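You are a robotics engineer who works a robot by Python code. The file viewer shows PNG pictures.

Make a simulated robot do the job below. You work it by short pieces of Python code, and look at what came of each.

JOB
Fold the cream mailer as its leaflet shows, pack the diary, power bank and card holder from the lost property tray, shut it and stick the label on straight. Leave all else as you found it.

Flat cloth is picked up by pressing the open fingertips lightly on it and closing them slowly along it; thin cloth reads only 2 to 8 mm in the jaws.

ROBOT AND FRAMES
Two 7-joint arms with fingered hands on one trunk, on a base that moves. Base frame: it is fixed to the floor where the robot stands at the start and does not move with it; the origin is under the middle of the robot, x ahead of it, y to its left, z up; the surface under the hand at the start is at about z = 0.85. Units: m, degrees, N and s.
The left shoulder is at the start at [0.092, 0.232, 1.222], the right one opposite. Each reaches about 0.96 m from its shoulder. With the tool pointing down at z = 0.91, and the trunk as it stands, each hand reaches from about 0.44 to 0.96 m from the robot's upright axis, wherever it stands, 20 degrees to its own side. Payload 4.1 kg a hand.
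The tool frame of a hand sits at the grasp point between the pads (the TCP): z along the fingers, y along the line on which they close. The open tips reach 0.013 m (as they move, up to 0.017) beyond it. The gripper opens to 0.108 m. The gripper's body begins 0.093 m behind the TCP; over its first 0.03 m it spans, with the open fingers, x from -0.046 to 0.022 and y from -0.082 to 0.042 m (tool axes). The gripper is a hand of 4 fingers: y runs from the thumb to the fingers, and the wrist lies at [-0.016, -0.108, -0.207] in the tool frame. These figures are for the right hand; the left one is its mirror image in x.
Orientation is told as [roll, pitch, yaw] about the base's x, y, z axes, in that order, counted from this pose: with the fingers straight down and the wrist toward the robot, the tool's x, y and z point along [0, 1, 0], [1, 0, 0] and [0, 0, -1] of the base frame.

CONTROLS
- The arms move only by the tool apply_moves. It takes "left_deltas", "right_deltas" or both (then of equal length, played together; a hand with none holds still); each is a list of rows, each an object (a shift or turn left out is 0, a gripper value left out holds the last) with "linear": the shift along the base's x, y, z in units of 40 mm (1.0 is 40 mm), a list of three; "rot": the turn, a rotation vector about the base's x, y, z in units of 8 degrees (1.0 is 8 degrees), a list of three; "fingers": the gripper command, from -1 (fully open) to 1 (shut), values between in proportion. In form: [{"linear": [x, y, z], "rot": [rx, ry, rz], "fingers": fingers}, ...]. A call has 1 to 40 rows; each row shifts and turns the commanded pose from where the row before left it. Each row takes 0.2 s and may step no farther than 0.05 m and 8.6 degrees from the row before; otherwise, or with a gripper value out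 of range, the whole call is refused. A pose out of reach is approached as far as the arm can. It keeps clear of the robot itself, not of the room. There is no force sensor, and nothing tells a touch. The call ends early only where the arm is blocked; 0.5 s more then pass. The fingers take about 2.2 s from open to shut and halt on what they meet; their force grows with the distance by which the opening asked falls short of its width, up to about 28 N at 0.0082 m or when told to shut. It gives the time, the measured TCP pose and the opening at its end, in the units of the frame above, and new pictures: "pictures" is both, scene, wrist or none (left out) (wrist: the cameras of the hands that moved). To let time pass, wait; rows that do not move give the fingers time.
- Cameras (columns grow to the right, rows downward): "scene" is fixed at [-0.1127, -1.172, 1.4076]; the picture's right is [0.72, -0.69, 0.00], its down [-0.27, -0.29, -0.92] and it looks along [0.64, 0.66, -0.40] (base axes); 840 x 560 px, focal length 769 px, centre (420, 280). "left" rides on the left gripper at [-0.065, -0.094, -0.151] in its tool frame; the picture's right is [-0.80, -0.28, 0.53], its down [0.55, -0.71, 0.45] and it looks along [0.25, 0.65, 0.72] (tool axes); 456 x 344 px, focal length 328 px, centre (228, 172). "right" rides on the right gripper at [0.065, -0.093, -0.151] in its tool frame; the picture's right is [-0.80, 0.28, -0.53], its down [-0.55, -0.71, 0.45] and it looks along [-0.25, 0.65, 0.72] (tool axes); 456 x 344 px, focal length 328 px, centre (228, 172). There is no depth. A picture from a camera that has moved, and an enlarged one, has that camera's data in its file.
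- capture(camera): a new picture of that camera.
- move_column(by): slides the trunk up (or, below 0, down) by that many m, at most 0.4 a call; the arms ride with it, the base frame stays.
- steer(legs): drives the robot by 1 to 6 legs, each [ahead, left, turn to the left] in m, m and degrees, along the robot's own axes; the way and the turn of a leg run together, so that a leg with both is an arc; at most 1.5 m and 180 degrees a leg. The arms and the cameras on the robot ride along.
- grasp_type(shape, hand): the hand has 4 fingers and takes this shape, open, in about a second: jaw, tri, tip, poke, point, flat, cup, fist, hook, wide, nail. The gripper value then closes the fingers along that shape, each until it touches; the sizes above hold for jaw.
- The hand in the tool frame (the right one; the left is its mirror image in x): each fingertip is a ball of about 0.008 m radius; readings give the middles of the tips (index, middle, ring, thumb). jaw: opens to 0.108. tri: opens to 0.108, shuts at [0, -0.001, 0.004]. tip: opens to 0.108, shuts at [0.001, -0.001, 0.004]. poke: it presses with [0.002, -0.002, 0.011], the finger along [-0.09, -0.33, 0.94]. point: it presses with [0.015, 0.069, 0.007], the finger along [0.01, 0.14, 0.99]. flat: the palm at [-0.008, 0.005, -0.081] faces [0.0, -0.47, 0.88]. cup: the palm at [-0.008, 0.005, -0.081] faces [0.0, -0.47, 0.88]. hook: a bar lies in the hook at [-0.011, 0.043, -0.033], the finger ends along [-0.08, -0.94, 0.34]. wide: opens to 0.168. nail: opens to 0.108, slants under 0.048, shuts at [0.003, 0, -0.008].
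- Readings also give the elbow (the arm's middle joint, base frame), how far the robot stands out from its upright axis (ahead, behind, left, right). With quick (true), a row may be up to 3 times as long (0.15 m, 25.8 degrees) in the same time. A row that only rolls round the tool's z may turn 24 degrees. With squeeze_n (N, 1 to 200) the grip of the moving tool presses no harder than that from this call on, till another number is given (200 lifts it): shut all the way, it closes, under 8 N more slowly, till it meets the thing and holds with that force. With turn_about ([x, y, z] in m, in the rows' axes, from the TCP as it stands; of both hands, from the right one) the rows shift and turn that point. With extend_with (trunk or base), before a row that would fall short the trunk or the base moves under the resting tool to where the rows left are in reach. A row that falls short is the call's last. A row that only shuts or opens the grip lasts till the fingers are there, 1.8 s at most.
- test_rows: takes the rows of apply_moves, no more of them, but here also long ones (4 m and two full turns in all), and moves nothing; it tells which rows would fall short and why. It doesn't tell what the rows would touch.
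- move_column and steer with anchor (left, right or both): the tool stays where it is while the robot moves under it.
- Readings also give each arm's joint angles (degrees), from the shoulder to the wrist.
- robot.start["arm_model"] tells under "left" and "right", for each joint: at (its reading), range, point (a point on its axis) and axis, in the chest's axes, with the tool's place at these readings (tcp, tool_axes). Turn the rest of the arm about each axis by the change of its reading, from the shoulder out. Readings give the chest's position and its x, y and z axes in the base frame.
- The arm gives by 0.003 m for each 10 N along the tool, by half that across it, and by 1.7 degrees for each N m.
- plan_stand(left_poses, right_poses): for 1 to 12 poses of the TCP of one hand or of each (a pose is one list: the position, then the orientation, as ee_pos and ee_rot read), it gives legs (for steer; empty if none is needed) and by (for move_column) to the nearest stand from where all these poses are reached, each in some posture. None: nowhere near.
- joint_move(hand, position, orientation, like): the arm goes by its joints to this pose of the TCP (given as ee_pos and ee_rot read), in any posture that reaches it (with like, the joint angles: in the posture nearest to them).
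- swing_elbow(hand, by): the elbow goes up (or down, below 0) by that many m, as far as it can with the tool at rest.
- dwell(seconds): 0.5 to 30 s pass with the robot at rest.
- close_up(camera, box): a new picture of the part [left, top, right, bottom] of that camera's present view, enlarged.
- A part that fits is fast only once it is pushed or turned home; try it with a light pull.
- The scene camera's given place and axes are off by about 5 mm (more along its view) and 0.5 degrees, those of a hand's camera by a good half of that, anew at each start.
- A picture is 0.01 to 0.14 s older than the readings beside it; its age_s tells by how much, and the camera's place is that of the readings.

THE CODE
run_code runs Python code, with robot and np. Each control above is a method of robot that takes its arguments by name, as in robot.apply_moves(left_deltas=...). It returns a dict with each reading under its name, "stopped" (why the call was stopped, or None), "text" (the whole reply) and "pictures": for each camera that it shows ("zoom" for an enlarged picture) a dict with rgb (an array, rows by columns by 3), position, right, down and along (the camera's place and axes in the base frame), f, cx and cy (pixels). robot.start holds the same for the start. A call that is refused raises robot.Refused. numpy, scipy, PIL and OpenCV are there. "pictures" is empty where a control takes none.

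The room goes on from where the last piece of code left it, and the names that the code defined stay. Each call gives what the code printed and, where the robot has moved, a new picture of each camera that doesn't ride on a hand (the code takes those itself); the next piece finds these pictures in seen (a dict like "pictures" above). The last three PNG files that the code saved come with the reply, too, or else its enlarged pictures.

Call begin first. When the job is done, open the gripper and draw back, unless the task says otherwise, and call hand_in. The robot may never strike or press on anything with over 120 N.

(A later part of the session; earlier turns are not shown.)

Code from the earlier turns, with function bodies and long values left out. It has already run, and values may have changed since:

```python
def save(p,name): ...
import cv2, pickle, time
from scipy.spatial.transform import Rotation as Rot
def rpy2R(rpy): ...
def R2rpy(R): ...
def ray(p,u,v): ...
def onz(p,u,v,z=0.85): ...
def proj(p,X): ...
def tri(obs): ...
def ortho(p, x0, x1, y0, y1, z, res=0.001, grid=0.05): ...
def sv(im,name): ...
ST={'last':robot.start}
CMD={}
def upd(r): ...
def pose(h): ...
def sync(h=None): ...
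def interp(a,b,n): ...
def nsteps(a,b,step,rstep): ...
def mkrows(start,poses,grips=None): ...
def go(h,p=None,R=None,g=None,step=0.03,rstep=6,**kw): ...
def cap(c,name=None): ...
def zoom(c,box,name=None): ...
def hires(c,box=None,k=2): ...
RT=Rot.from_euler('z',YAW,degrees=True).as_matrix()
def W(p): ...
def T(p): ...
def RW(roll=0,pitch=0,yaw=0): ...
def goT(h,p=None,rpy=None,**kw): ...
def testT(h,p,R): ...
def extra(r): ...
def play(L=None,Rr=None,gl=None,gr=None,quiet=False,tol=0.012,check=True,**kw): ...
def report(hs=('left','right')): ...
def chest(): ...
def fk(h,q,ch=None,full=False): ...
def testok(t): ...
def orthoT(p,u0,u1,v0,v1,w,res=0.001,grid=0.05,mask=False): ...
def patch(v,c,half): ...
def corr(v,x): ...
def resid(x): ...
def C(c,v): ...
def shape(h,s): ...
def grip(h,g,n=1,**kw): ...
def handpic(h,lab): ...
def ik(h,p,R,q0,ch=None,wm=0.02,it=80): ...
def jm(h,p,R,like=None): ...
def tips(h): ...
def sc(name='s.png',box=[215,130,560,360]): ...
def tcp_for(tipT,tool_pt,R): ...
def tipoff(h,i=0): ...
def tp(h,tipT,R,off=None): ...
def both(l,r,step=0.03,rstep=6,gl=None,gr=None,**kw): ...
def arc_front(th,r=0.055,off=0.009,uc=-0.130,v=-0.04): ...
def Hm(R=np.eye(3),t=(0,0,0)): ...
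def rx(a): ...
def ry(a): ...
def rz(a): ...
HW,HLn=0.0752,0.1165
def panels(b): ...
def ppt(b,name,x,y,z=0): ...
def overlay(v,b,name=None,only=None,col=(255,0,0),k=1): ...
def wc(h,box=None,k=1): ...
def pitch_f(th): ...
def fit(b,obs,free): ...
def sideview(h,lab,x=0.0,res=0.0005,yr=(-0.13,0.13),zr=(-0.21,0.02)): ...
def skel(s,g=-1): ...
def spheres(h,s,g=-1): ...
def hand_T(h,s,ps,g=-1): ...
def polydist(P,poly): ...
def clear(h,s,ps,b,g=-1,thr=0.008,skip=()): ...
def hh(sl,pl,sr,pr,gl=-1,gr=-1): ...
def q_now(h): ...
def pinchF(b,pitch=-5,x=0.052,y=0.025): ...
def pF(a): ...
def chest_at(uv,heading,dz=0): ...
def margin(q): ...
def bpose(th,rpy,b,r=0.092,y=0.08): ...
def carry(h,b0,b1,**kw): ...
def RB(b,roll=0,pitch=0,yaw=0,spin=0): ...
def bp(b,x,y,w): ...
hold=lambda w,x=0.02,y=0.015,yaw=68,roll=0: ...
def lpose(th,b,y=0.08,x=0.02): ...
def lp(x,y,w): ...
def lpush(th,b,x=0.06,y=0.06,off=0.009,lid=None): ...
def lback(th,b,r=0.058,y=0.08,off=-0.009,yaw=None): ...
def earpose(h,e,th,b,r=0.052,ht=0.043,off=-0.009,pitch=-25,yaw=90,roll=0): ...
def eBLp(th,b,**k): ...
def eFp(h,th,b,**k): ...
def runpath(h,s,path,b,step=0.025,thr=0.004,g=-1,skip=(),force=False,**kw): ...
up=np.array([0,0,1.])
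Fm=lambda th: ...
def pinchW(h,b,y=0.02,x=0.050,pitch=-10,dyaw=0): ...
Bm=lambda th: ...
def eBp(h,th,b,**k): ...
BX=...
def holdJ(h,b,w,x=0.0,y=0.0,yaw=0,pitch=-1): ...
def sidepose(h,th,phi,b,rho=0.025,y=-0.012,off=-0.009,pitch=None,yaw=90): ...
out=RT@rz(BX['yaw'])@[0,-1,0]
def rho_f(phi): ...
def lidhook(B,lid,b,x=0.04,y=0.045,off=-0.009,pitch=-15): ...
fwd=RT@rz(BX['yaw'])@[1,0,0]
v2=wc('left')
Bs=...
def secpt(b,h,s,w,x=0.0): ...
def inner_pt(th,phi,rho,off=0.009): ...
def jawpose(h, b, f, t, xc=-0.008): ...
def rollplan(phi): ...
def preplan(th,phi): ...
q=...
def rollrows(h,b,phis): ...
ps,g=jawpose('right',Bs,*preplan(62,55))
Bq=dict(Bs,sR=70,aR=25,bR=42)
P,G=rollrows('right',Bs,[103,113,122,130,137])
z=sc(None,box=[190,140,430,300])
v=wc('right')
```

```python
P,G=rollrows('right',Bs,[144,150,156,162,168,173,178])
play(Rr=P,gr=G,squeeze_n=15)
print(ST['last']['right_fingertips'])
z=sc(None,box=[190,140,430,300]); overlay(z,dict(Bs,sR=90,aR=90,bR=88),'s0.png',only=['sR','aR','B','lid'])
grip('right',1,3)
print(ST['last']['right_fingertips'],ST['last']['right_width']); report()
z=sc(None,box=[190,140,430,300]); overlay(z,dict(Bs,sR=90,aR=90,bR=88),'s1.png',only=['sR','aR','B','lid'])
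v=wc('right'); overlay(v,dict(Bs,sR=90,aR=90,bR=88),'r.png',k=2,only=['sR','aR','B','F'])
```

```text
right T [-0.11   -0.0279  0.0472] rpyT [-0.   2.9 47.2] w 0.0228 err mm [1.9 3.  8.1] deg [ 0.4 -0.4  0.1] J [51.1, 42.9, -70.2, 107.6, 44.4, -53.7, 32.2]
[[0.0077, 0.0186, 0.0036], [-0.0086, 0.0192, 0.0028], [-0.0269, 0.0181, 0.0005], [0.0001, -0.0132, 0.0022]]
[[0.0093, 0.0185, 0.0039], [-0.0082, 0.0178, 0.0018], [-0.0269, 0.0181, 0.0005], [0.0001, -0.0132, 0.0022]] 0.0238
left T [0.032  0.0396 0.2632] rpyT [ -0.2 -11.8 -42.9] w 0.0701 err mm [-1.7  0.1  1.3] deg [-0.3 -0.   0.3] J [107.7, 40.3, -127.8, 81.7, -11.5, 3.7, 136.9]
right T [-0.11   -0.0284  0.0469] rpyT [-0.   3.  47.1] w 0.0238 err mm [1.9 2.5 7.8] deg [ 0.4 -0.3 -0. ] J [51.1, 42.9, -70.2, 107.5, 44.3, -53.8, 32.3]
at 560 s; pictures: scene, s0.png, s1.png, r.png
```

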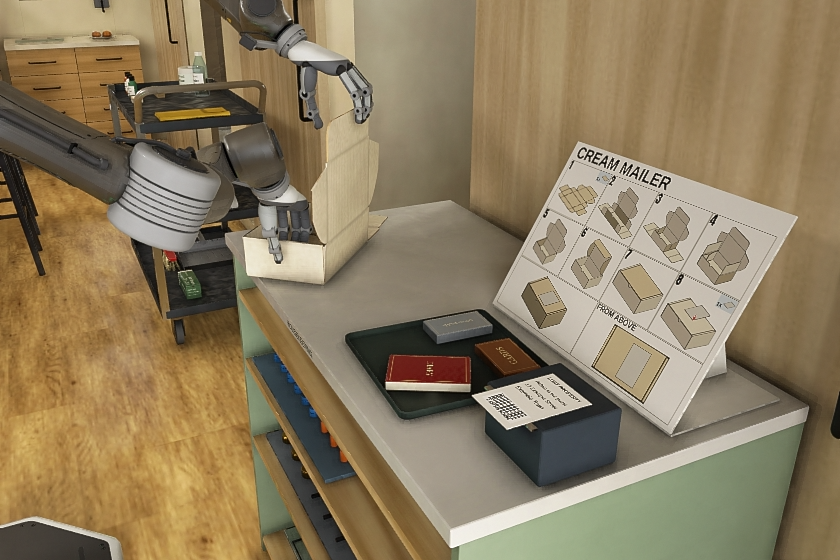

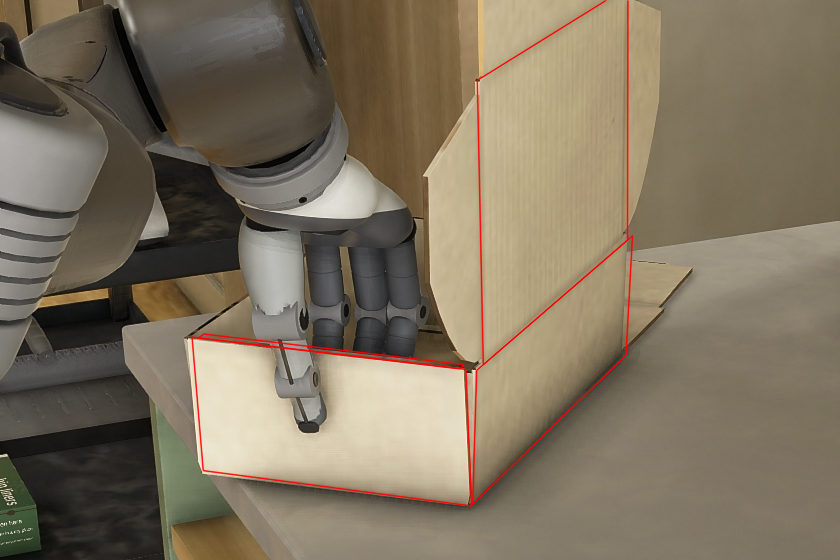

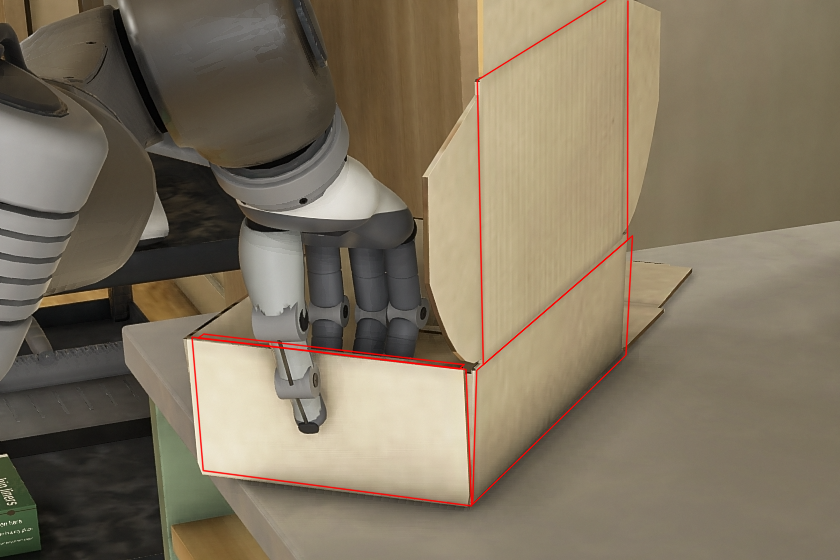

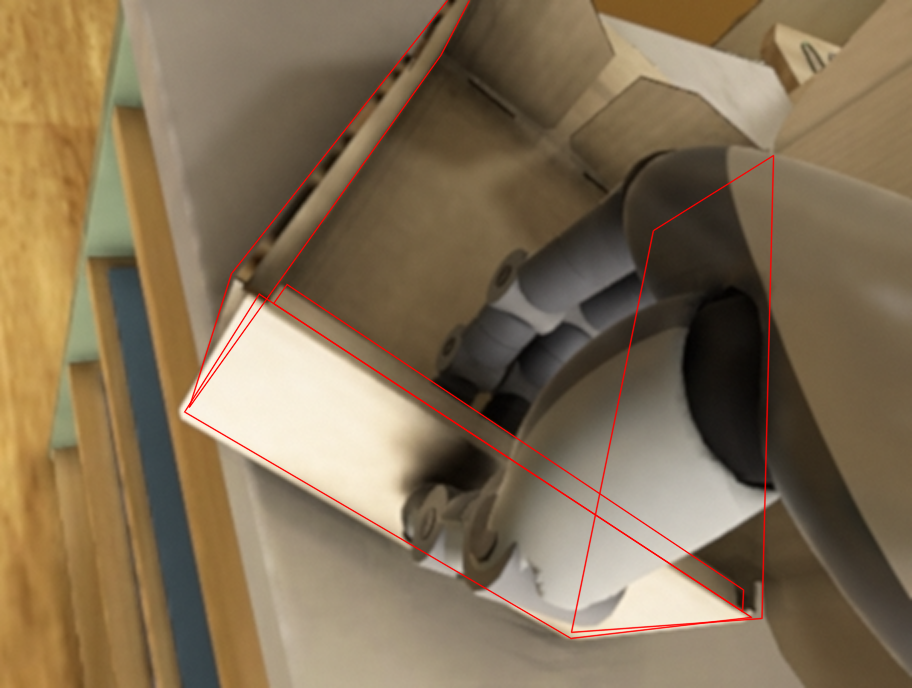

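```python
go('right',CMD['right'][0]+0.008*up+RT@[0.001,0.002,0],step=0.002)
print(ST['last']['right_fingertips'],ST['last']['right_width'])
# left: let the lid go and come to a viewing pose
go('left',CMD['left'][0]+0.02*fwd,step=0.005,quiet=True)
go('left',CMD['left'][0]+0.07*up,step=0.02,quiet=True)
def lookpose(h,target,dist,az,el,spin=0,pix=(0.3,0.0)):
    # camera at dist from target; az = heading of the line of sight in T (deg), el = degrees below level; target shown at normalised pixel pix
    cam={'left':([-0.065,-0.094,-0.151],[-0.80,-0.28,0.53],[0.55,-0.71,0.45],[0.25,0.65,0.72]),'right':([0.065,-0.093,-0.151],[-0.80,0.28,-0.53],[-0.55,-0.71,0.45],[-0.25,0.65,0.72])}[h]
    c,r_,d_,a_=[np.array(x) for x in cam]; sg=1 if h=='left' else -1
    l=a_+sg*pix[0]*r_+pix[1]*d_; l/=np.linalg.norm(l)
    d=RT@np.array([np.cos(np.radians(az))*np.cos(np.radians(el)),np.sin(np.radians(az))*np.cos(np.radians(el)),-np.sin(np.radians(el))])
    Rr0=RW(0,0,az); l0=Rr0@l; ax=np.cross(l0,d); ang=np.arctan2(np.linalg.norm(ax),l0@d)
    R=Rot.from_rotvec(d*np.radians(spin)).as_matrix()@Rot.from_rotvec(ax/np.linalg.norm(ax)*ang).as_matrix()@Rr0
    return (W(target)-d*dist-R@c,R)
Bq=dict(Bs,sR=90,aR=88,bR=80,B=82,lid=0,eFR=90,eBR=90)
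for az,el,spin in [(-110,45,0),(-110,45,-25),(-100,45,-30),(-115,40,-30)]:
    ps=lookpose('left',secpt(Bq,'right',0.015,0.01),0.30,az,el,spin); q,e1,e2=ik('left',*ps,q_now('left'))
    print(T(ps[0]),R2rpy(RT.T@ps[1]),clear('left','jaw',ps,Bq,g=-0.3,thr=0.02),hh('jaw',ps,'jaw',CMD['right']),np.round(q),round(e1,3))
z=sc(None,box=[150,60,510,320]); overlay(z,Bq,'s1.png',only=['sR','aR','B','lid'])
```

```text
right T [-0.1103 -0.0268  0.0472] rpyT [ 0.2  3.3 46.9] w 0.0235 err mm [0.6 2.  0.1] deg [ 0.3  0.  -0.2] J [51.4, 42.9, -70.1, 107.7, 44.9, -54.3, 32.3]
[[0.0093, 0.0185, 0.0039], [-0.009, 0.019, 0.0035], [-0.0269, 0.0181, 0.0005], [0.0006, -0.0136, 0.0023]] 0.0235
[-0.0089  0.0327  0.0941] [  -0.354   -12.2228 -110.354 ] {'lid': ('rng2', 10.9, 'in')} ('idx2', 'rng0', -3) [  79.   11. -146.   17.   29.   81.   61.] 0.001
[-0.0091  0.0528  0.0753] [-17.9869  -9.0802 -89.25  ] {'B': ('rng2', 9.5, 'in'), 'lid': ('rng1', 4.8, 'in')} ('idxT', 'rng1', 10) [  73.    7. -147.    2.   44.   86.   86.] 0.083
[-0.0267  0.0709  0.0719] [-21.2819  -7.7123 -75.2321] {} ('idxT', 'rng1', 8) [ 69.  25. -93.  33. -25.  64. 104.] 0.0
[-0.0014  0.0534  0.0621] [-23.4059 -12.254  -89.88  ] {'B': ('rng2', 0.4, 'in'), 'lid': ('rng1', -3.3, 'in')} ('idxT', 'rng1', 16) [  75.    9. -147.    9.   53.   91.   84.] 0.128
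at 565 s; pictures: scene, s1.png
```

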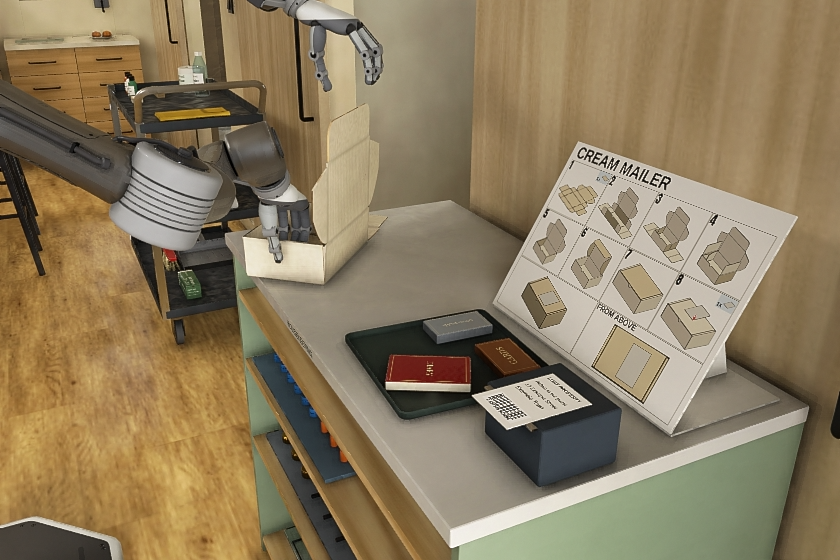

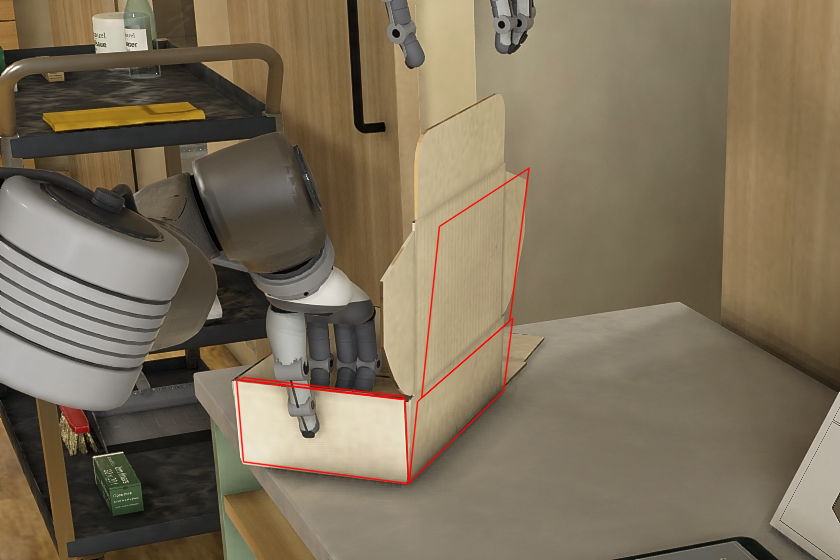

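```python
Bq.update(B=86,lid=4)
ps=lookpose('left',secpt(Bq,'right',0.015,0.01),0.38,-105,42,-25); q,e1,e2=ik('left',*ps,q_now('left'))
print(T(ps[0]),R2rpy(RT.T@ps[1]),clear('left','jaw',ps,Bq,g=-0.3,thr=0.02),hh('jaw',ps,'jaw',CMD['right']),np.round(q),round(e1,3))
runpath('left','jaw',[(W([-0.03,0.14,0.33]),RW(0,-10,-60)),ps],Bq,g=-0.3,thr=0.01)
v=wc('left'); c=proj(v,W(secpt(Bq,'right',0.015,0.02))); save(v,'l0.png')
zz=C('left',zoom('left',[c[0]-80,c[1]-60,c[0]+80,c[1]+60])); sv(cv2.resize(zz['rgb'].astype(np.uint8),None,fx=2,fy=2,interpolation=cv2.INTER_CUBIC),'l1.png')
```

```text
[-0.0003  0.1208  0.1232] [-19.0623 -11.8877 -84.0643] {} ('idxT', 'mid1', 66) [  75.   21. -123.   15.   10.   83.   88.] 0.0
left T [0.0018 0.1205 0.1225] rpyT [-19.  -11.9 -84.1] w 0.0701 err mm [ 2.1 -0.3 -0.7] deg [-0.  -0.1 -0. ] J [75.5, 22.4, -117.7, 17.3, 4.1, 82.4, 88.4]
at 569 s; pictures: scene, l0.png, l1.png
```

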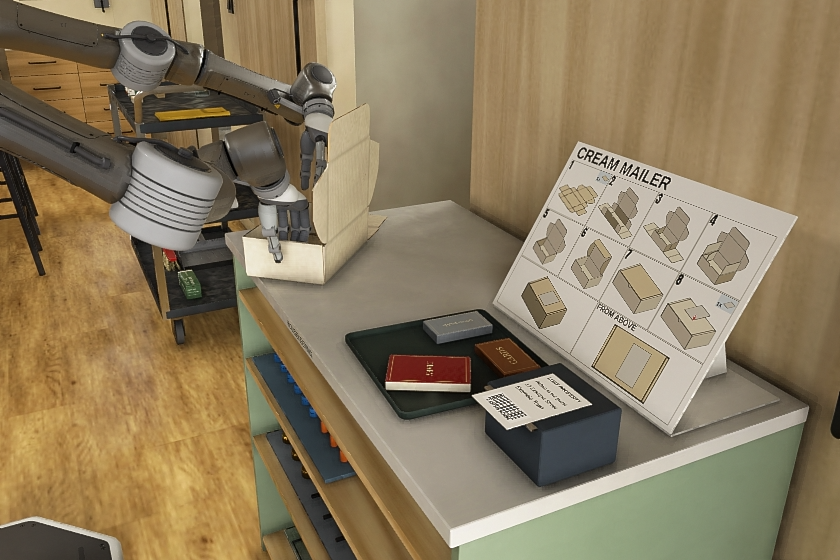

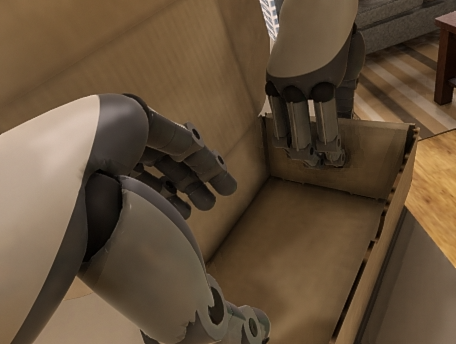

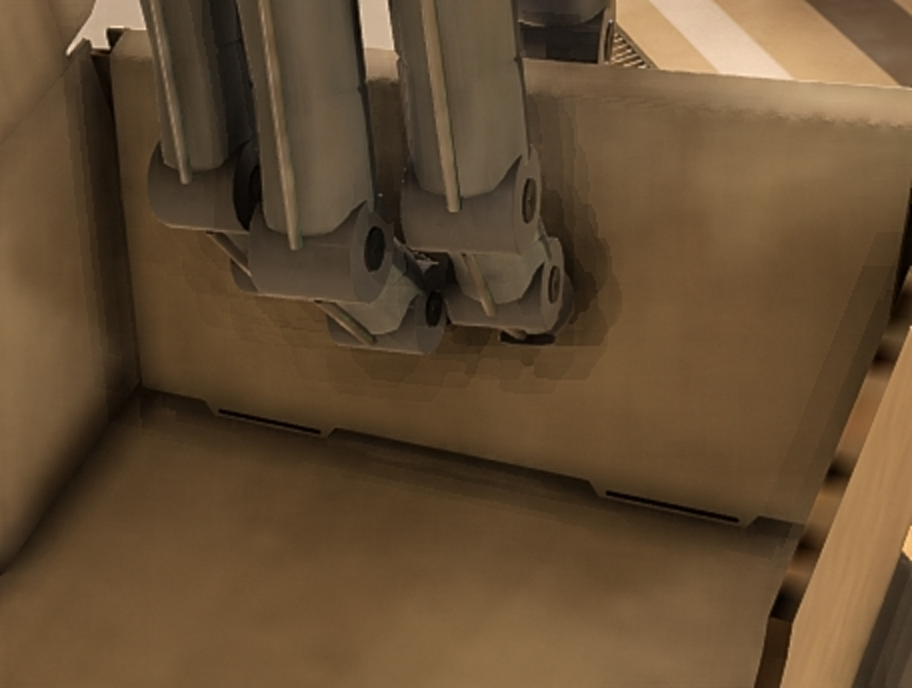

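```python
def look(h,target,half=80,name='l1.png',k=2):
    v=wc(h); c=proj(v,W(target)); c=np.clip(c,[half,half*0.75],[456-half,344-half*0.75])
    zz=C(h,zoom(h,[c[0]-half,c[1]-half*0.75,c[0]+half,c[1]+half*0.75])); im=zz['rgb'].astype(np.float32)
    im=np.clip(im*min(2.0,200/np.percentile(im,97)),0,255).astype(np.uint8); zz['rgb']=im
    if name: sv(cv2.resize(im,None,fx=k,fy=k,interpolation=cv2.INTER_CUBIC),name)
    return zz
def sec_of(h,b,p):
    l=rz(-b['yaw'])@(np.array(p)-[b['u'],b['v'],0]); return np.array([HLn-(l[1] if h=='left' else -l[1]),l[2],l[0]])
print([sec_of('right',Bs,p) for p in tips('right')])
grip('right',0.5,2)
ps,g=jawpose('right',Bs,[0.033,0.021],[-0.012,0.021]); print(g)
go('right',*ps,step=0.005)
look('left',secpt(Bq,'right',0.015,0.02),name='l0.png')
P=[];G=[];prev=CMD['right']
for sf in (0.028,0.024,0.020,0.016):
    ps,g=jawpose('right',Bs,[sf,0.021],[-0.010,0.021]); P+=interp(prev,ps,3);G+=[g]*3;prev=ps
play(Rr=P,gr=G,squeeze_n=28); print(ST['last']['right_fingertips'])
grip('right',1,3); print(ST['last']['right_fingertips'],ST['last']['right_width']); report(['right'])
look('left',secpt(Bq,'right',0.015,0.02));
```

```text
[array([ 0.026 ,  0.0423, -0.0193]), array([ 0.026 ,  0.0446, -0.0002]), array([0.0241, 0.0463, 0.016 ]), array([-0.006 ,  0.0458, -0.0107])]
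0.4651810584958218
right T [-0.106  -0.024   0.0276] rpyT [ 0.2 -0.4 47.4] w 0.029 err mm [1.4 1.9 3.1] deg [ 0.4 -0.1  0.3] J [47.8, 42.1, -69.7, 106.0, 40.2, -49.5, 31.7]
right T [-0.1125 -0.0302  0.0245] rpyT [ 0.2 -0.1 47.3] w 0.0146 err mm [-0.   1.3  0. ] deg [0.2 0.1 0.2] J [47.0, 43.0, -69.6, 107.0, 39.7, -49.5, 31.9]
[[0.0087, 0.0131, 0.0023], [-0.0094, 0.0138, 0.0019], [-0.0269, 0.0143, -0.0014], [0.0017, -0.007, 0.002]]
[[0.0085, 0.012, 0.0031], [-0.0095, 0.0123, 0.0018], [-0.0277, 0.0128, 0.0001], [0.0005, -0.0077, 0.001]] 0.0122
right T [-0.1124 -0.03    0.025 ] rpyT [ 0.2 -0.1 47.4] w 0.0122 err mm [0.  1.5 0.5] deg [0.2 0.1 0.3] J [47.1, 43.0, -69.7, 107.1, 39.8, -49.5, 31.8]
at 576 s; pictures: scene, l0.png, l1.png
```

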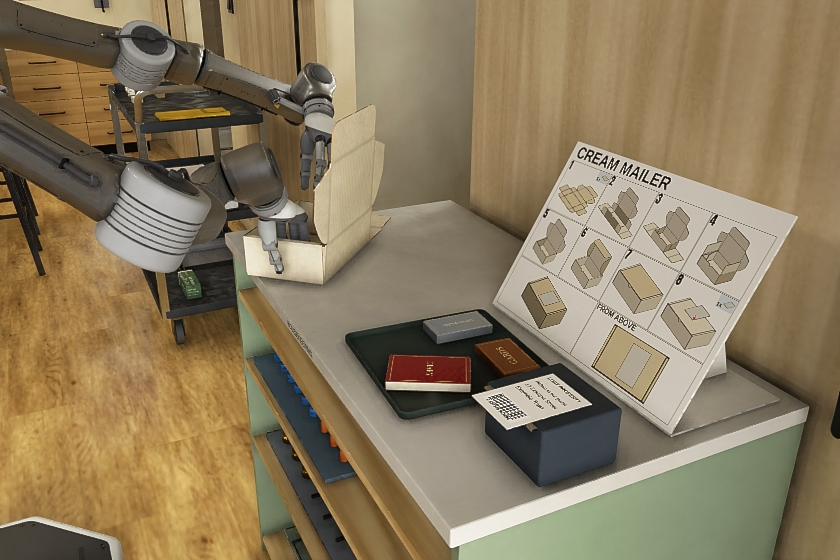

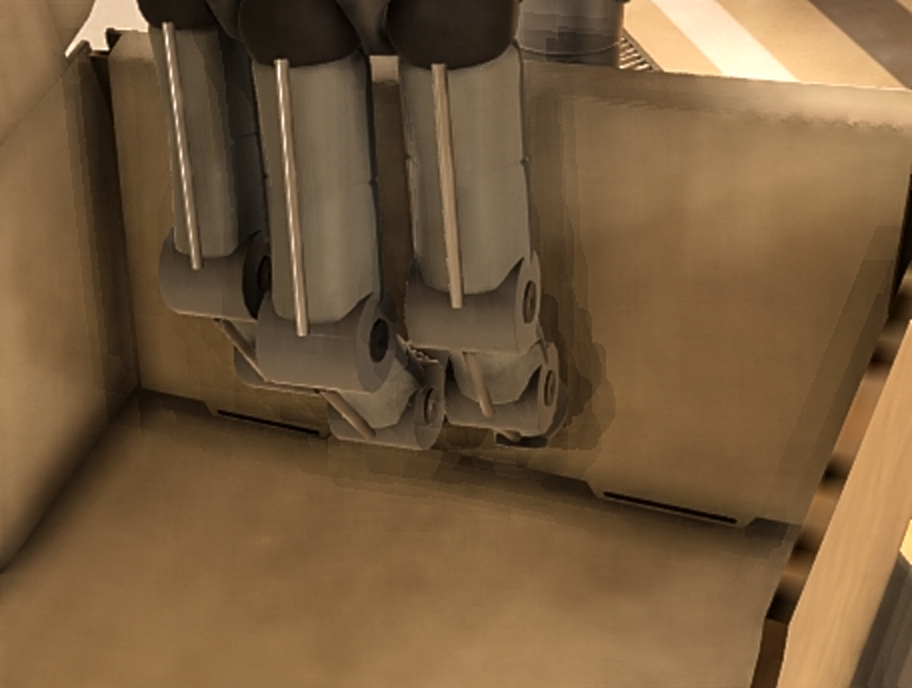

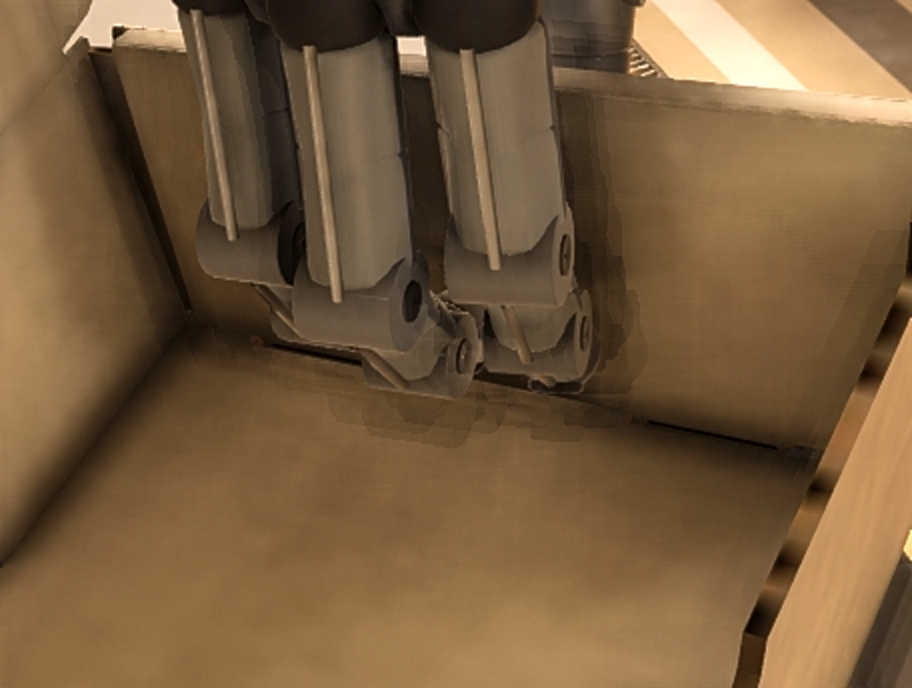

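```python
robot.dwell(seconds=4)
grip('right',0.4,2)
go('right',CMD['right'][0]+0.10*up,step=0.02)
go('right',CMD['right'][0]+0.08*out+0.05*up,quiet=True)
look('left',secpt(Bq,'right',0.015,0.03),half=90)
z=sc('s1.png',box=[190,140,430,300])
```

```text
right T [-0.1117 -0.0299  0.1255] rpyT [ 0.3 -0.1 47.2] w 0.0316 err mm [0.7 1.6 1. ] deg [0.3 0.2 0.1] J [54.9, 48.1, -66.4, 116.1, 48.3, -56.9, 34.8]
at 584 s; pictures: scene, l1.png, s1.png
```

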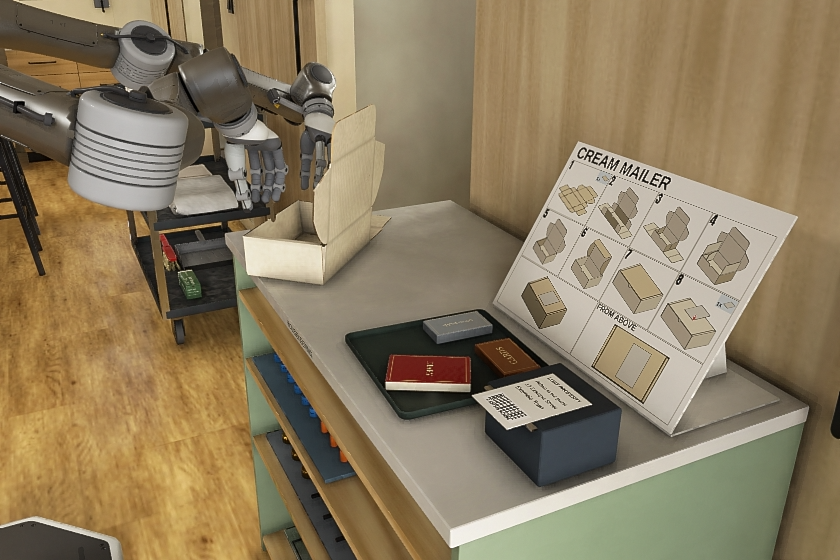

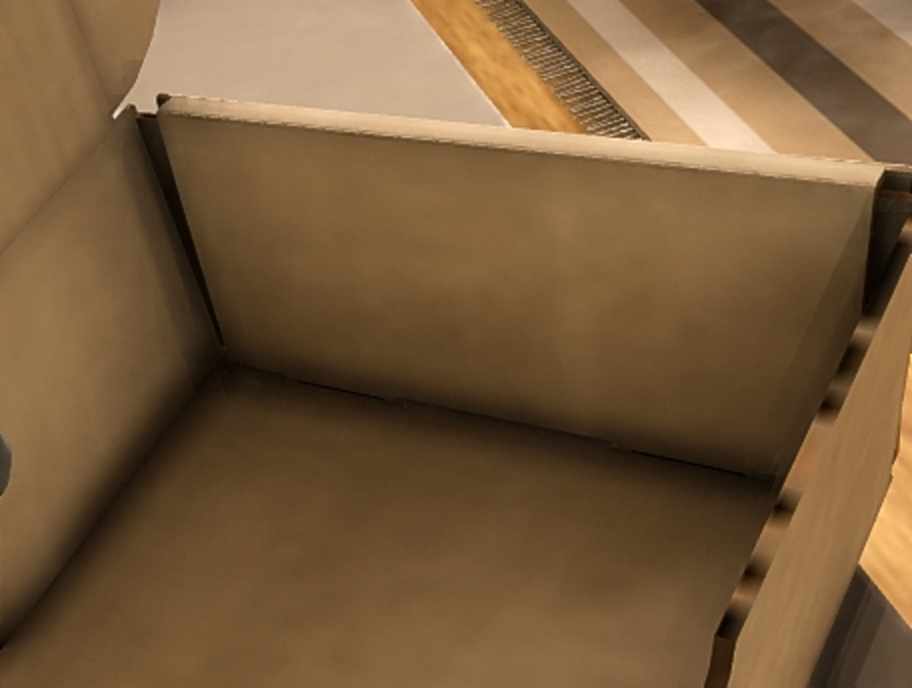

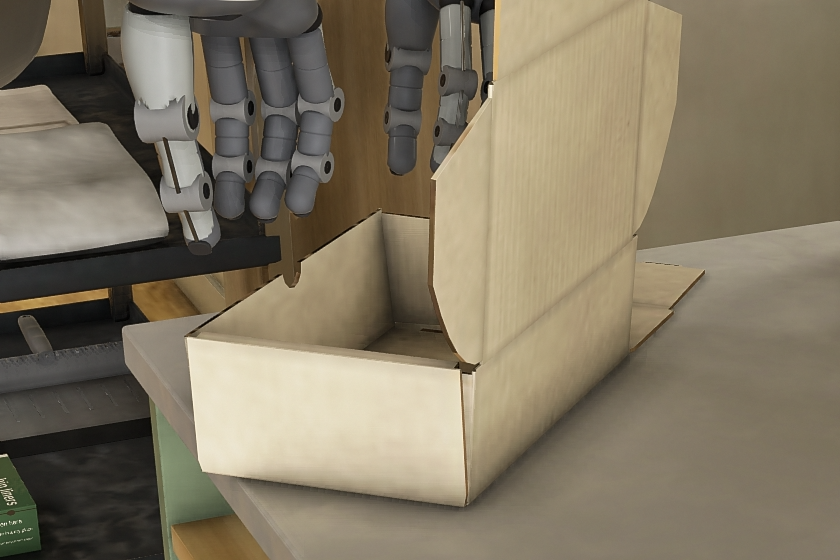

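```python
BX=dict(Bq,sR=89,aR=90,bR=90,B=86,lid=0,eFR=90,eBR=90)
v=wc('left')
BX=fit(BX,[(z,'sR',(0,-0.0755),(203,471)),(z,'sR',(0,0.0755),(466,506)),(z,'sR',(0.074,0.0755),(460,370)),(z,'F',(0.072,-0.1145),(380,211)),(z,'F',(0.072,0.1145),(187,335)),(z,'B',(0.0735,0.1145),(637,236)),(z,'B',(0.0735,-0.1145),(475,373)),(z,'lid',(0.1455,-0.106),(490,85)),(z,'iL',(0.071,-0.069),(705,269))],['u','v','yaw','F','B','lid','sR'])
overlay(v,BX,'l.png',k=2)
goT('right',[-0.2,-0.25,0.25],[0,-10,30],quiet=True)
pp=pinchW('left',BX,y=-0.022,dyaw=-8)
runpath('left','jaw',[(W([-0.06,0.17,0.2]),RW(0,-10,-55)),(pp[0]+0.07*up,pp[1])],BX,g=-0.3,thr=0.005)
grip('left',0.4,3)
go('left',*pp,step=0.015)
v=wc('left'); overlay(v,BX,'l2.png',k=1.5,only=['F','base'])
B5=dict(BX,u=-0.03,v=0.115,yaw=28)
print(robot.test_rows(left_deltas=mkrows(CMD['left'],[pinchW('left',B5,y=-0.022,dyaw=-8)]))['text'])
```

```text
{'u': -0.0291, 'v': 0.0473, 'yaw': -43.7651, 'F': 87.0378, 'B': 84.6876, 'lid': 1.3684, 'sR': 88.7053} res 5.7
left T [-0.0732  0.1172  0.1259] rpyT [ -0.  -10.2 -51.6] w 0.0701 err mm [-2.8 -0.2  0.5] deg [-0.2 -0.1  0.2] J [87.6, 53.0, -119.0, 96.5, -24.6, -4.0, 122.6]
left T [-0.0739  0.1174  0.0552] rpyT [  0.  -10.1 -51.6] w 0.0337 err mm [-3.5 -0.  -0.2] deg [-0.1 -0.1  0.2] J [76.6, 49.5, -113.2, 90.3, -26.4, -4.8, 117.7]
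every row is in reach
left fingertips at the last pose, as now bent (base frame): [[0.661, 0.043, 0.906], [0.66, 0.061, 0.906], [0.659, 0.078, 0.91], [0.613, 0.049, 0.899]]
at 592 s; pictures: scene, l.png, l2.png
```

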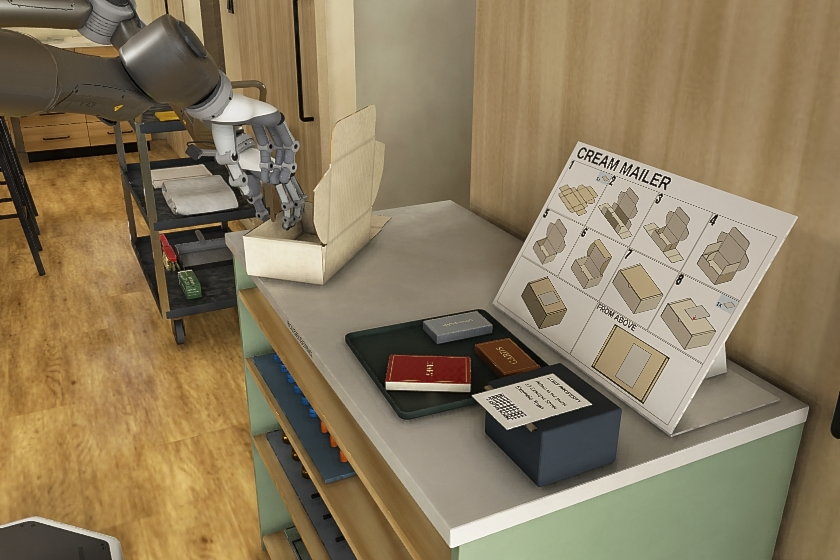

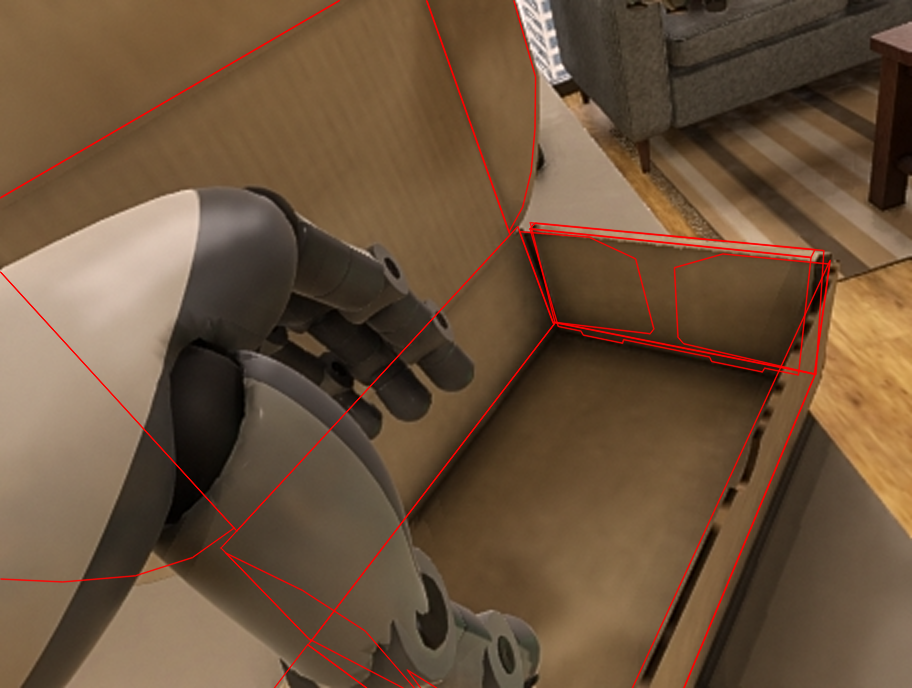

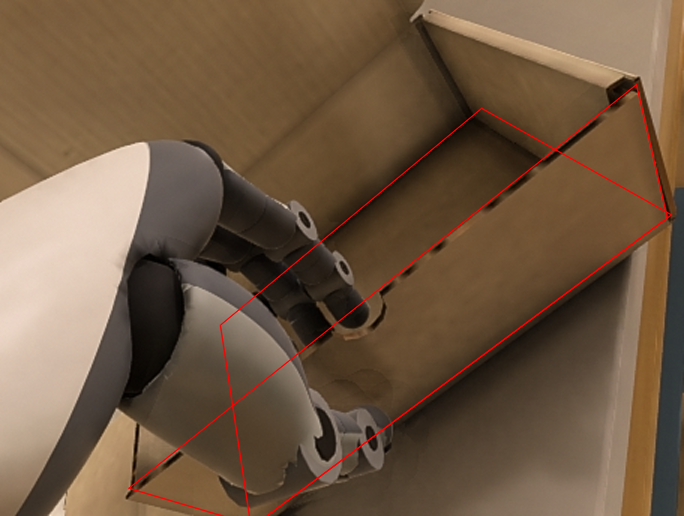

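```python
grip('left',1,2,squeeze_n=18)
Bmid=dict(BX,u=-0.02,v=0.085,yaw=-10)
carry('left',BX,Bmid,step=0.006,rstep=2.5,quiet=True)
carry('left',Bmid,B5,step=0.006,rstep=2.5)
grip('left',0.4,2)
go('left',CMD['left'][0]+0.07*up,step=0.02,quiet=True)
goT('left',[-0.2,0.3,0.2],[0,-20,-20],quiet=True)
z=sc(None,box=[130,60,460,310]); overlay(z,B5,'s1.png')
v=wc('right'); overlay(v,B5,'r.png',k=2)
```

```text
left T [-0.1129  0.097   0.0564] rpyT [ 0.2 -9.8 20.1] w 0.0 err mm [-3.4 -0.7  1. ] deg [0.1 0.3 0.1] J [84.9, 31.4, -116.4, 113.2, 32.0, -84.2, 141.5]
at 606 s; pictures: scene, s1.png, r.png
```

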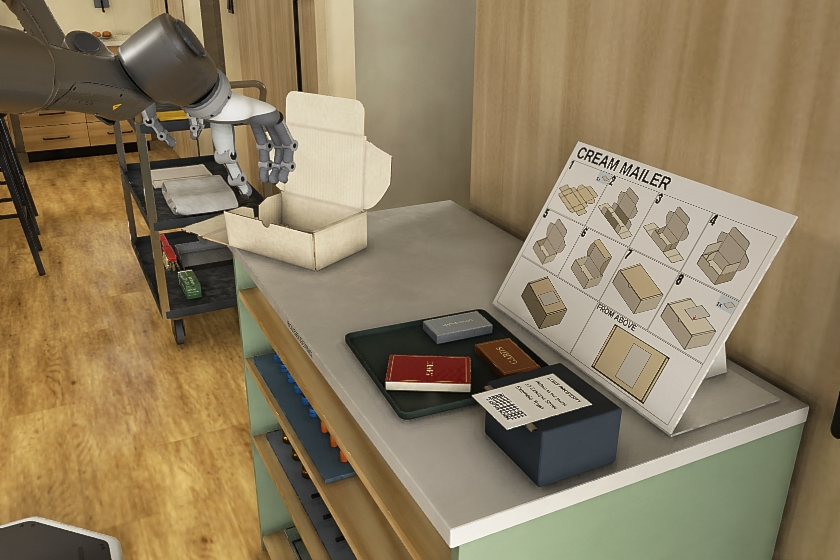

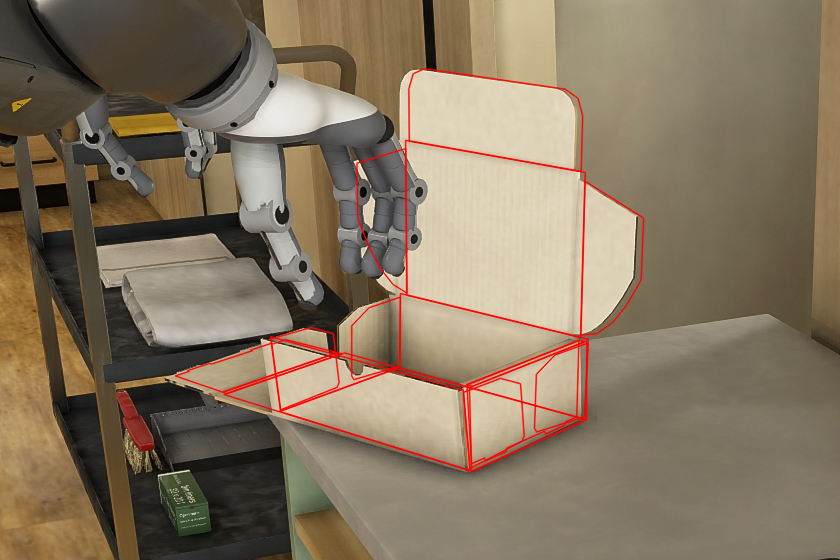

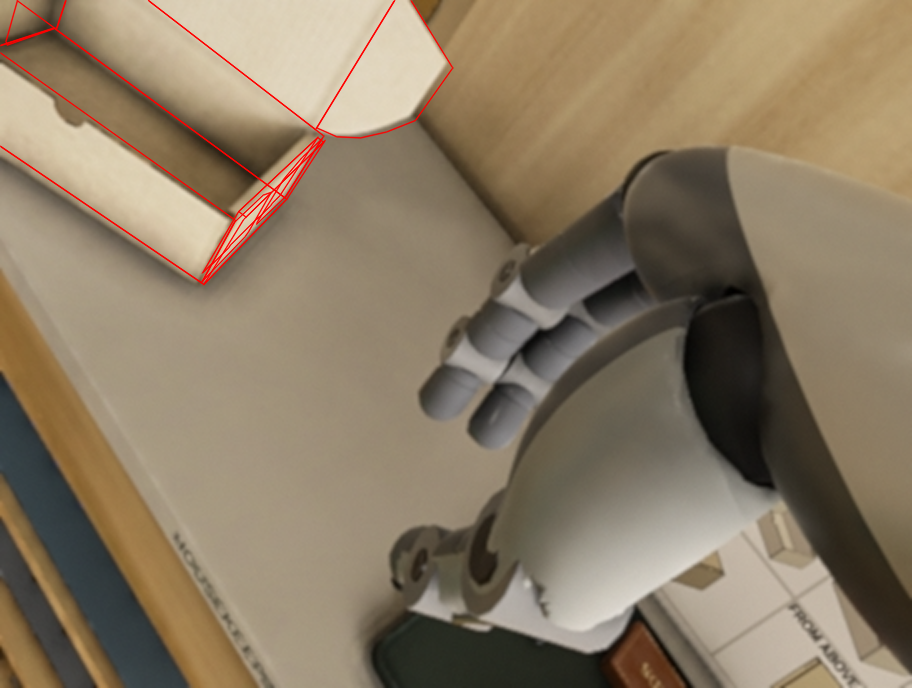

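```python
BX=fit(dict(B5,eBL=78),[(z,'sR',(0,-0.0755),(467,471)),(z,'sR',(0,0.0755),(582,420)),(z,'F',(0.072,-0.1145),(262,340)),(z,'F',(0.072,0.1145),(460,390)),(z,'lid',(0.1455,-0.106),(579,173)),(z,'dR',(0.064,0.116),(636,216)),(z,'iL',(0.071,0.069),(166,376)),(z,'eBL',(0.069,-0.054),(338,323)),(v,'F',(0,0.1145),(200/2,284/2)),(v,'F',(0.072,0.1145),(232/2,216/2))],['u','v','yaw','F','B','eBL'])
go('left',CMD['left'][0]+0.05*up,quiet=True)
r=upd(robot.steer(legs=[[0.05,0.10,0]])); sync(); print(T([*r['robot x, y, heading'][:2],0.85]),r['robot x, y, heading'][2])
r=upd(robot.move_column(by=-0.06)); sync(); report()
shape('left','point')
HX=dict(x=-0.006,y=-0.02)
print(clear('right','jaw',holdJ('right',BX,0.0155,**HX),BX,g=0.05,thr=0.02))
runpath('right','jaw',[holdJ('right',BX,0.17,x=-0.03,y=-0.02)],BX,g=0.05); grip('right',0.05,2)
runpath('right','jaw',[holdJ('right',BX,0.10,**HX),holdJ('right',BX,0.025,**HX)],BX,g=0.05,step=0.02)
go('right',*holdJ('right',BX,0.0095,**HX),step=0.005); print(tips('right'))
v=wc('right'); overlay(v,BX,'r.png',k=2)
z=sc(None,box=[130,60,460,310]); overlay(z,BX,'s1.png')
```

```text
{'u': -0.0351, 'v': 0.1169, 'yaw': 29.0337, 'F': 86.5352, 'B': 84.7325, 'eBL': 88.2405} res 2.1
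[-0.6745  0.1365  0.    ] -16.7
left T [-0.1534  0.3988  0.19  ] rpyT [  0.1 -20.2 -20. ] w 0.0315 err mm [0. 0. 0.] deg [0. 0. 0.] J [94.1, 94.9, -127.8, 141.1, -12.2, -36.4, 109.3]
right T [-0.1526 -0.1507  0.1906] rpyT [-0.1 -9.9 29.9] w 0.0316 err mm [0. 0. 0.] deg [0. 0. 0.] J [35.8, 93.8, -48.1, 141.7, 47.6, -39.1, 50.0]
{'base': ('thbT', 0.2, 'in'), 'F': ('thb1', 17.1, 'in'), 'B': ('mid1', 16.8, 'in'), 'table': ('thbT', 2.5)}
right T [-0.0499  0.0856  0.1705] rpyT [ 0.  -1.2 28.8] w 0.0316 err mm [1.7 0.7 0.5] deg [ 0.1 -0.2 -0.2] J [63.5, 46.3, -61.6, 120.9, 46.9, -74.5, 57.2]
right T [-0.028   0.098   0.0244] rpyT [ 0.1 -1.2 28.9] w 0.0496 err mm [ 2.6  1.5 -0.6] deg [ 0.2 -0.1 -0.1] J [53.5, 38.8, -69.0, 107.5, 32.4, -62.8, 55.1]
right T [-0.0299  0.0976  0.0151] rpyT [-0.1 -0.6 29. ] w 0.05 err mm [0.7 1.1 5.6] deg [-0.3  0.3 -0. ] J [53.2, 38.3, -69.4, 106.2, 32.5, -62.2, 54.5]
[[-0.0051  0.1216  0.0108]
 [ 0.0035  0.105   0.0116]
 [ 0.0128  0.09    0.0152]
 [-0.0582  0.0787  0.0116]]
at 620 s; pictures: scene, r.png, s1.png
```

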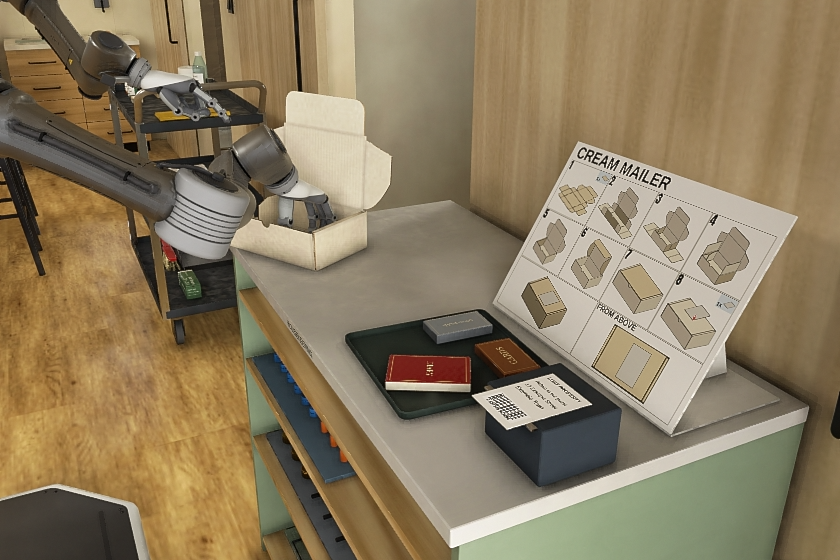

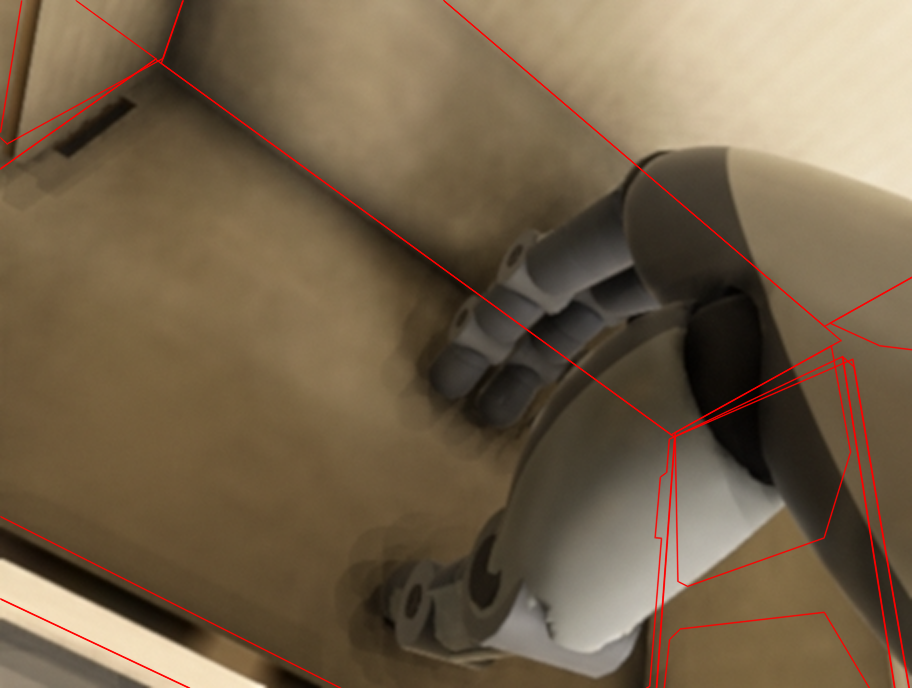

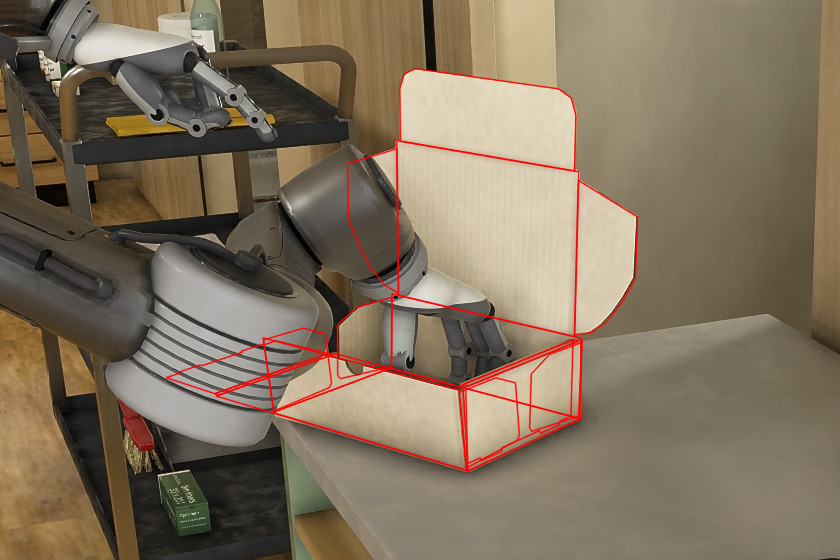

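```python
outL=RT@rz(BX['yaw'])@[0,1,0]
q=np.array([15,40,-50,80,10,40,20.])
for th,phi,rho in [(-12,0,0.035),(0,0,0.035),(20,2,0.03),(45,4,0.025),(70,5,0.025),(89,6,0.025),(89,20,0.035),(89,50,0.045),(89,100,0.045)]:
    bb,ps=sidepose('left',th,phi,BX,rho); q,e1,_=ik('left',*ps,q)
    print(th,phi,clear('left','point',ps,dict(bb,sL=max(th,0)),thr=0.008,skip=('idxT','idx2')),np.round(q),round(e1,3),hh('point',ps,'jaw',CMD['right'],gr=0.05),clear('right','jaw',CMD['right'],bb,g=0.05,thr=0.015).get('iL'))
s0=sidepose('left',0,0,BX,0.035)[1]
pre=(s0[0]+0.08*outL+0.15*up,s0[1]); q,e1,_=ik('left',*pre,[10,55,-45,90,10,40,20]); print(T(pre[0]),q,e1)
```

```text
-12 0 {} [ 12.  39. -55.  66.  12.  69.  25.] 0.0 ('idxT', 'idxT', 229) None
0 0 {'iL': ('idx1', -4.7, 'out')} [ 10.  42. -53.  72.  11.  65.  26.] 0.0 ('idxT', 'idxT', 231) None
20 2 {'iL': ('idx1', 4.7, 'out')} [  8.  47. -50.  83.  11.  56.  28.] 0.0 ('idxT', 'cam', 211) None
45 4 {} [  9.  50. -48.  94.  10.  44.  30.] 0.0 ('idxT', 'cam', 171) None
70 5 {} [ 12.  53. -48. 102.   8.  30.  35.] 0.0 ('idxT', 'cam', 132) None
89 6 {} [ 17.  54. -51. 106.   6.  20.  40.] 0.0 ('idxT', 'cam', 106) None
89 20 {} [ 22.  57. -54. 109.   3.  13.  46.] 0.0 ('idxT', 'cam', 96) None
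89 50 {} [ 38.  63. -68. 113.   2.   1.  57.] 0.0 ('idxT', 'palm', 75) None
89 100 {} [ 64.  64. -94. 116.  17. -11.  57.] 0.0 ('idxT', 'palm', 62) None
[-0.1952  0.4095  0.0791] [ -0.3038  63.4037 -41.8627 101.4531  17.3321  55.7796  29.4937] 8.739478084061764e-07
at 620 s; pictures: none, as the robot has not moved
```

```python
pre=(s0[0]+0.10*outL+0.24*up,s0[1]); q,e1,_=ik('left',*pre,[0,63,-42,101,17,55,29])
jm('left',T(pre[0]),pre[1],q)
runpath('left','point',[(s0[0]+0.075*outL+0.07*up,s0[1]),(s0[0]+0.075*outL-0.03*up,s0[1]),(s0[0]-0.025*up,s0[1])],BX)
go('left',*s0,step=0.008,quiet=True)
play(L=[sidepose('left',th,np.interp(th,[0,60],[0,5]),BX,np.interp(th,[0,45],[0.035,0.022]))[1] for th in np.arange(4,65,4)])
z=sc(None,box=[170,100,440,300]); overlay(z,dict(BX,sL=64,aL=2.5,bL=2.5),'s0.png',only=['sL','aL','iL','B','F','lid','dL'])
v=wc('left'); overlay(v,dict(BX,sL=64,aL=2.5,bL=2.5),'l0.png',k=1.5,only=['sL','aL','iL','B','F','lid','dL'])
```

```text
Traceback (most recent call last):
  File "code85", line 3, in <module>
    jm('left',T(pre[0]),pre[1],q)
    ~~^^^^^^^^^^^^^^^^^^^^^^^^^^^
  File "code17", line 22, in jm
    r=upd(robot.joint_move(**a)); CMD[h]=(W(p),R); print(extra(r)); report([h]);
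          ~~~~~~~~~~~~~~~~^^^^^
Refused: it found no way there; nothing moved
at 620 s; pictures: scene
```

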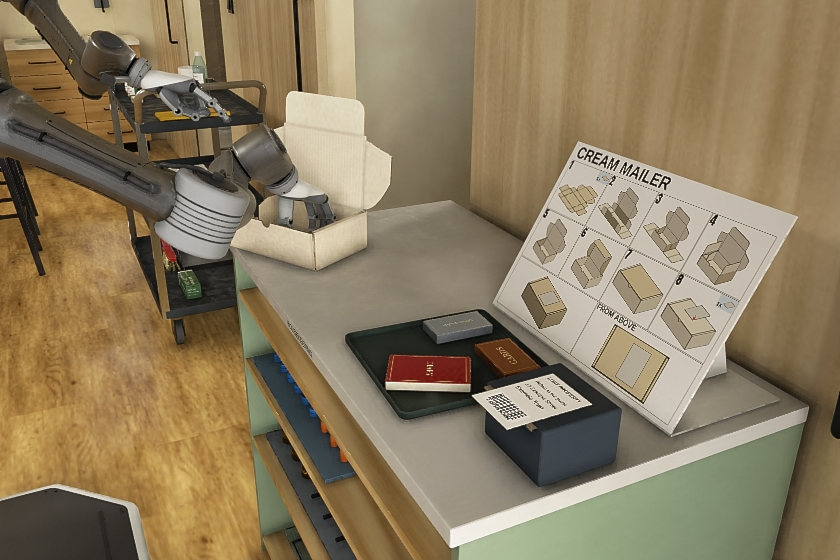

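```python
print(T(ST['last']['left_elbow']))
r=upd(robot.swing_elbow(hand='left',by=-0.2)); print(extra(r),T(r['left_elbow'])); report(['left'])
print(robot.test_rows(left_deltas=mkrows(CMD['left'],[pre,(s0[0]+0.075*outL-0.03*up,s0[1]),s0]))['text'])
```

```text
[-0.472   0.7237  0.5055]
['left hand out of reach, approached as far as the arm can: row 1'] [-0.4933  0.746   0.4399]
left T [-0.1536  0.3992  0.189 ] rpyT [ -0.  -20.1 -20. ] w 0.0 err mm [-0.2  0.4 -1. ] deg [-0.1  0.1 -0. ] J [51.3, 94.7, -78.3, 144.0, 3.7, -40.7, 90.1]
every row is in reach
left fingertips at the last pose, as now bent (base frame): [[0.655, 0.269, 0.844], [0.663, 0.354, 0.792], [0.677, 0.365, 0.791], [0.651, 0.308, 0.821]]
at 621 s; pictures: scene
```

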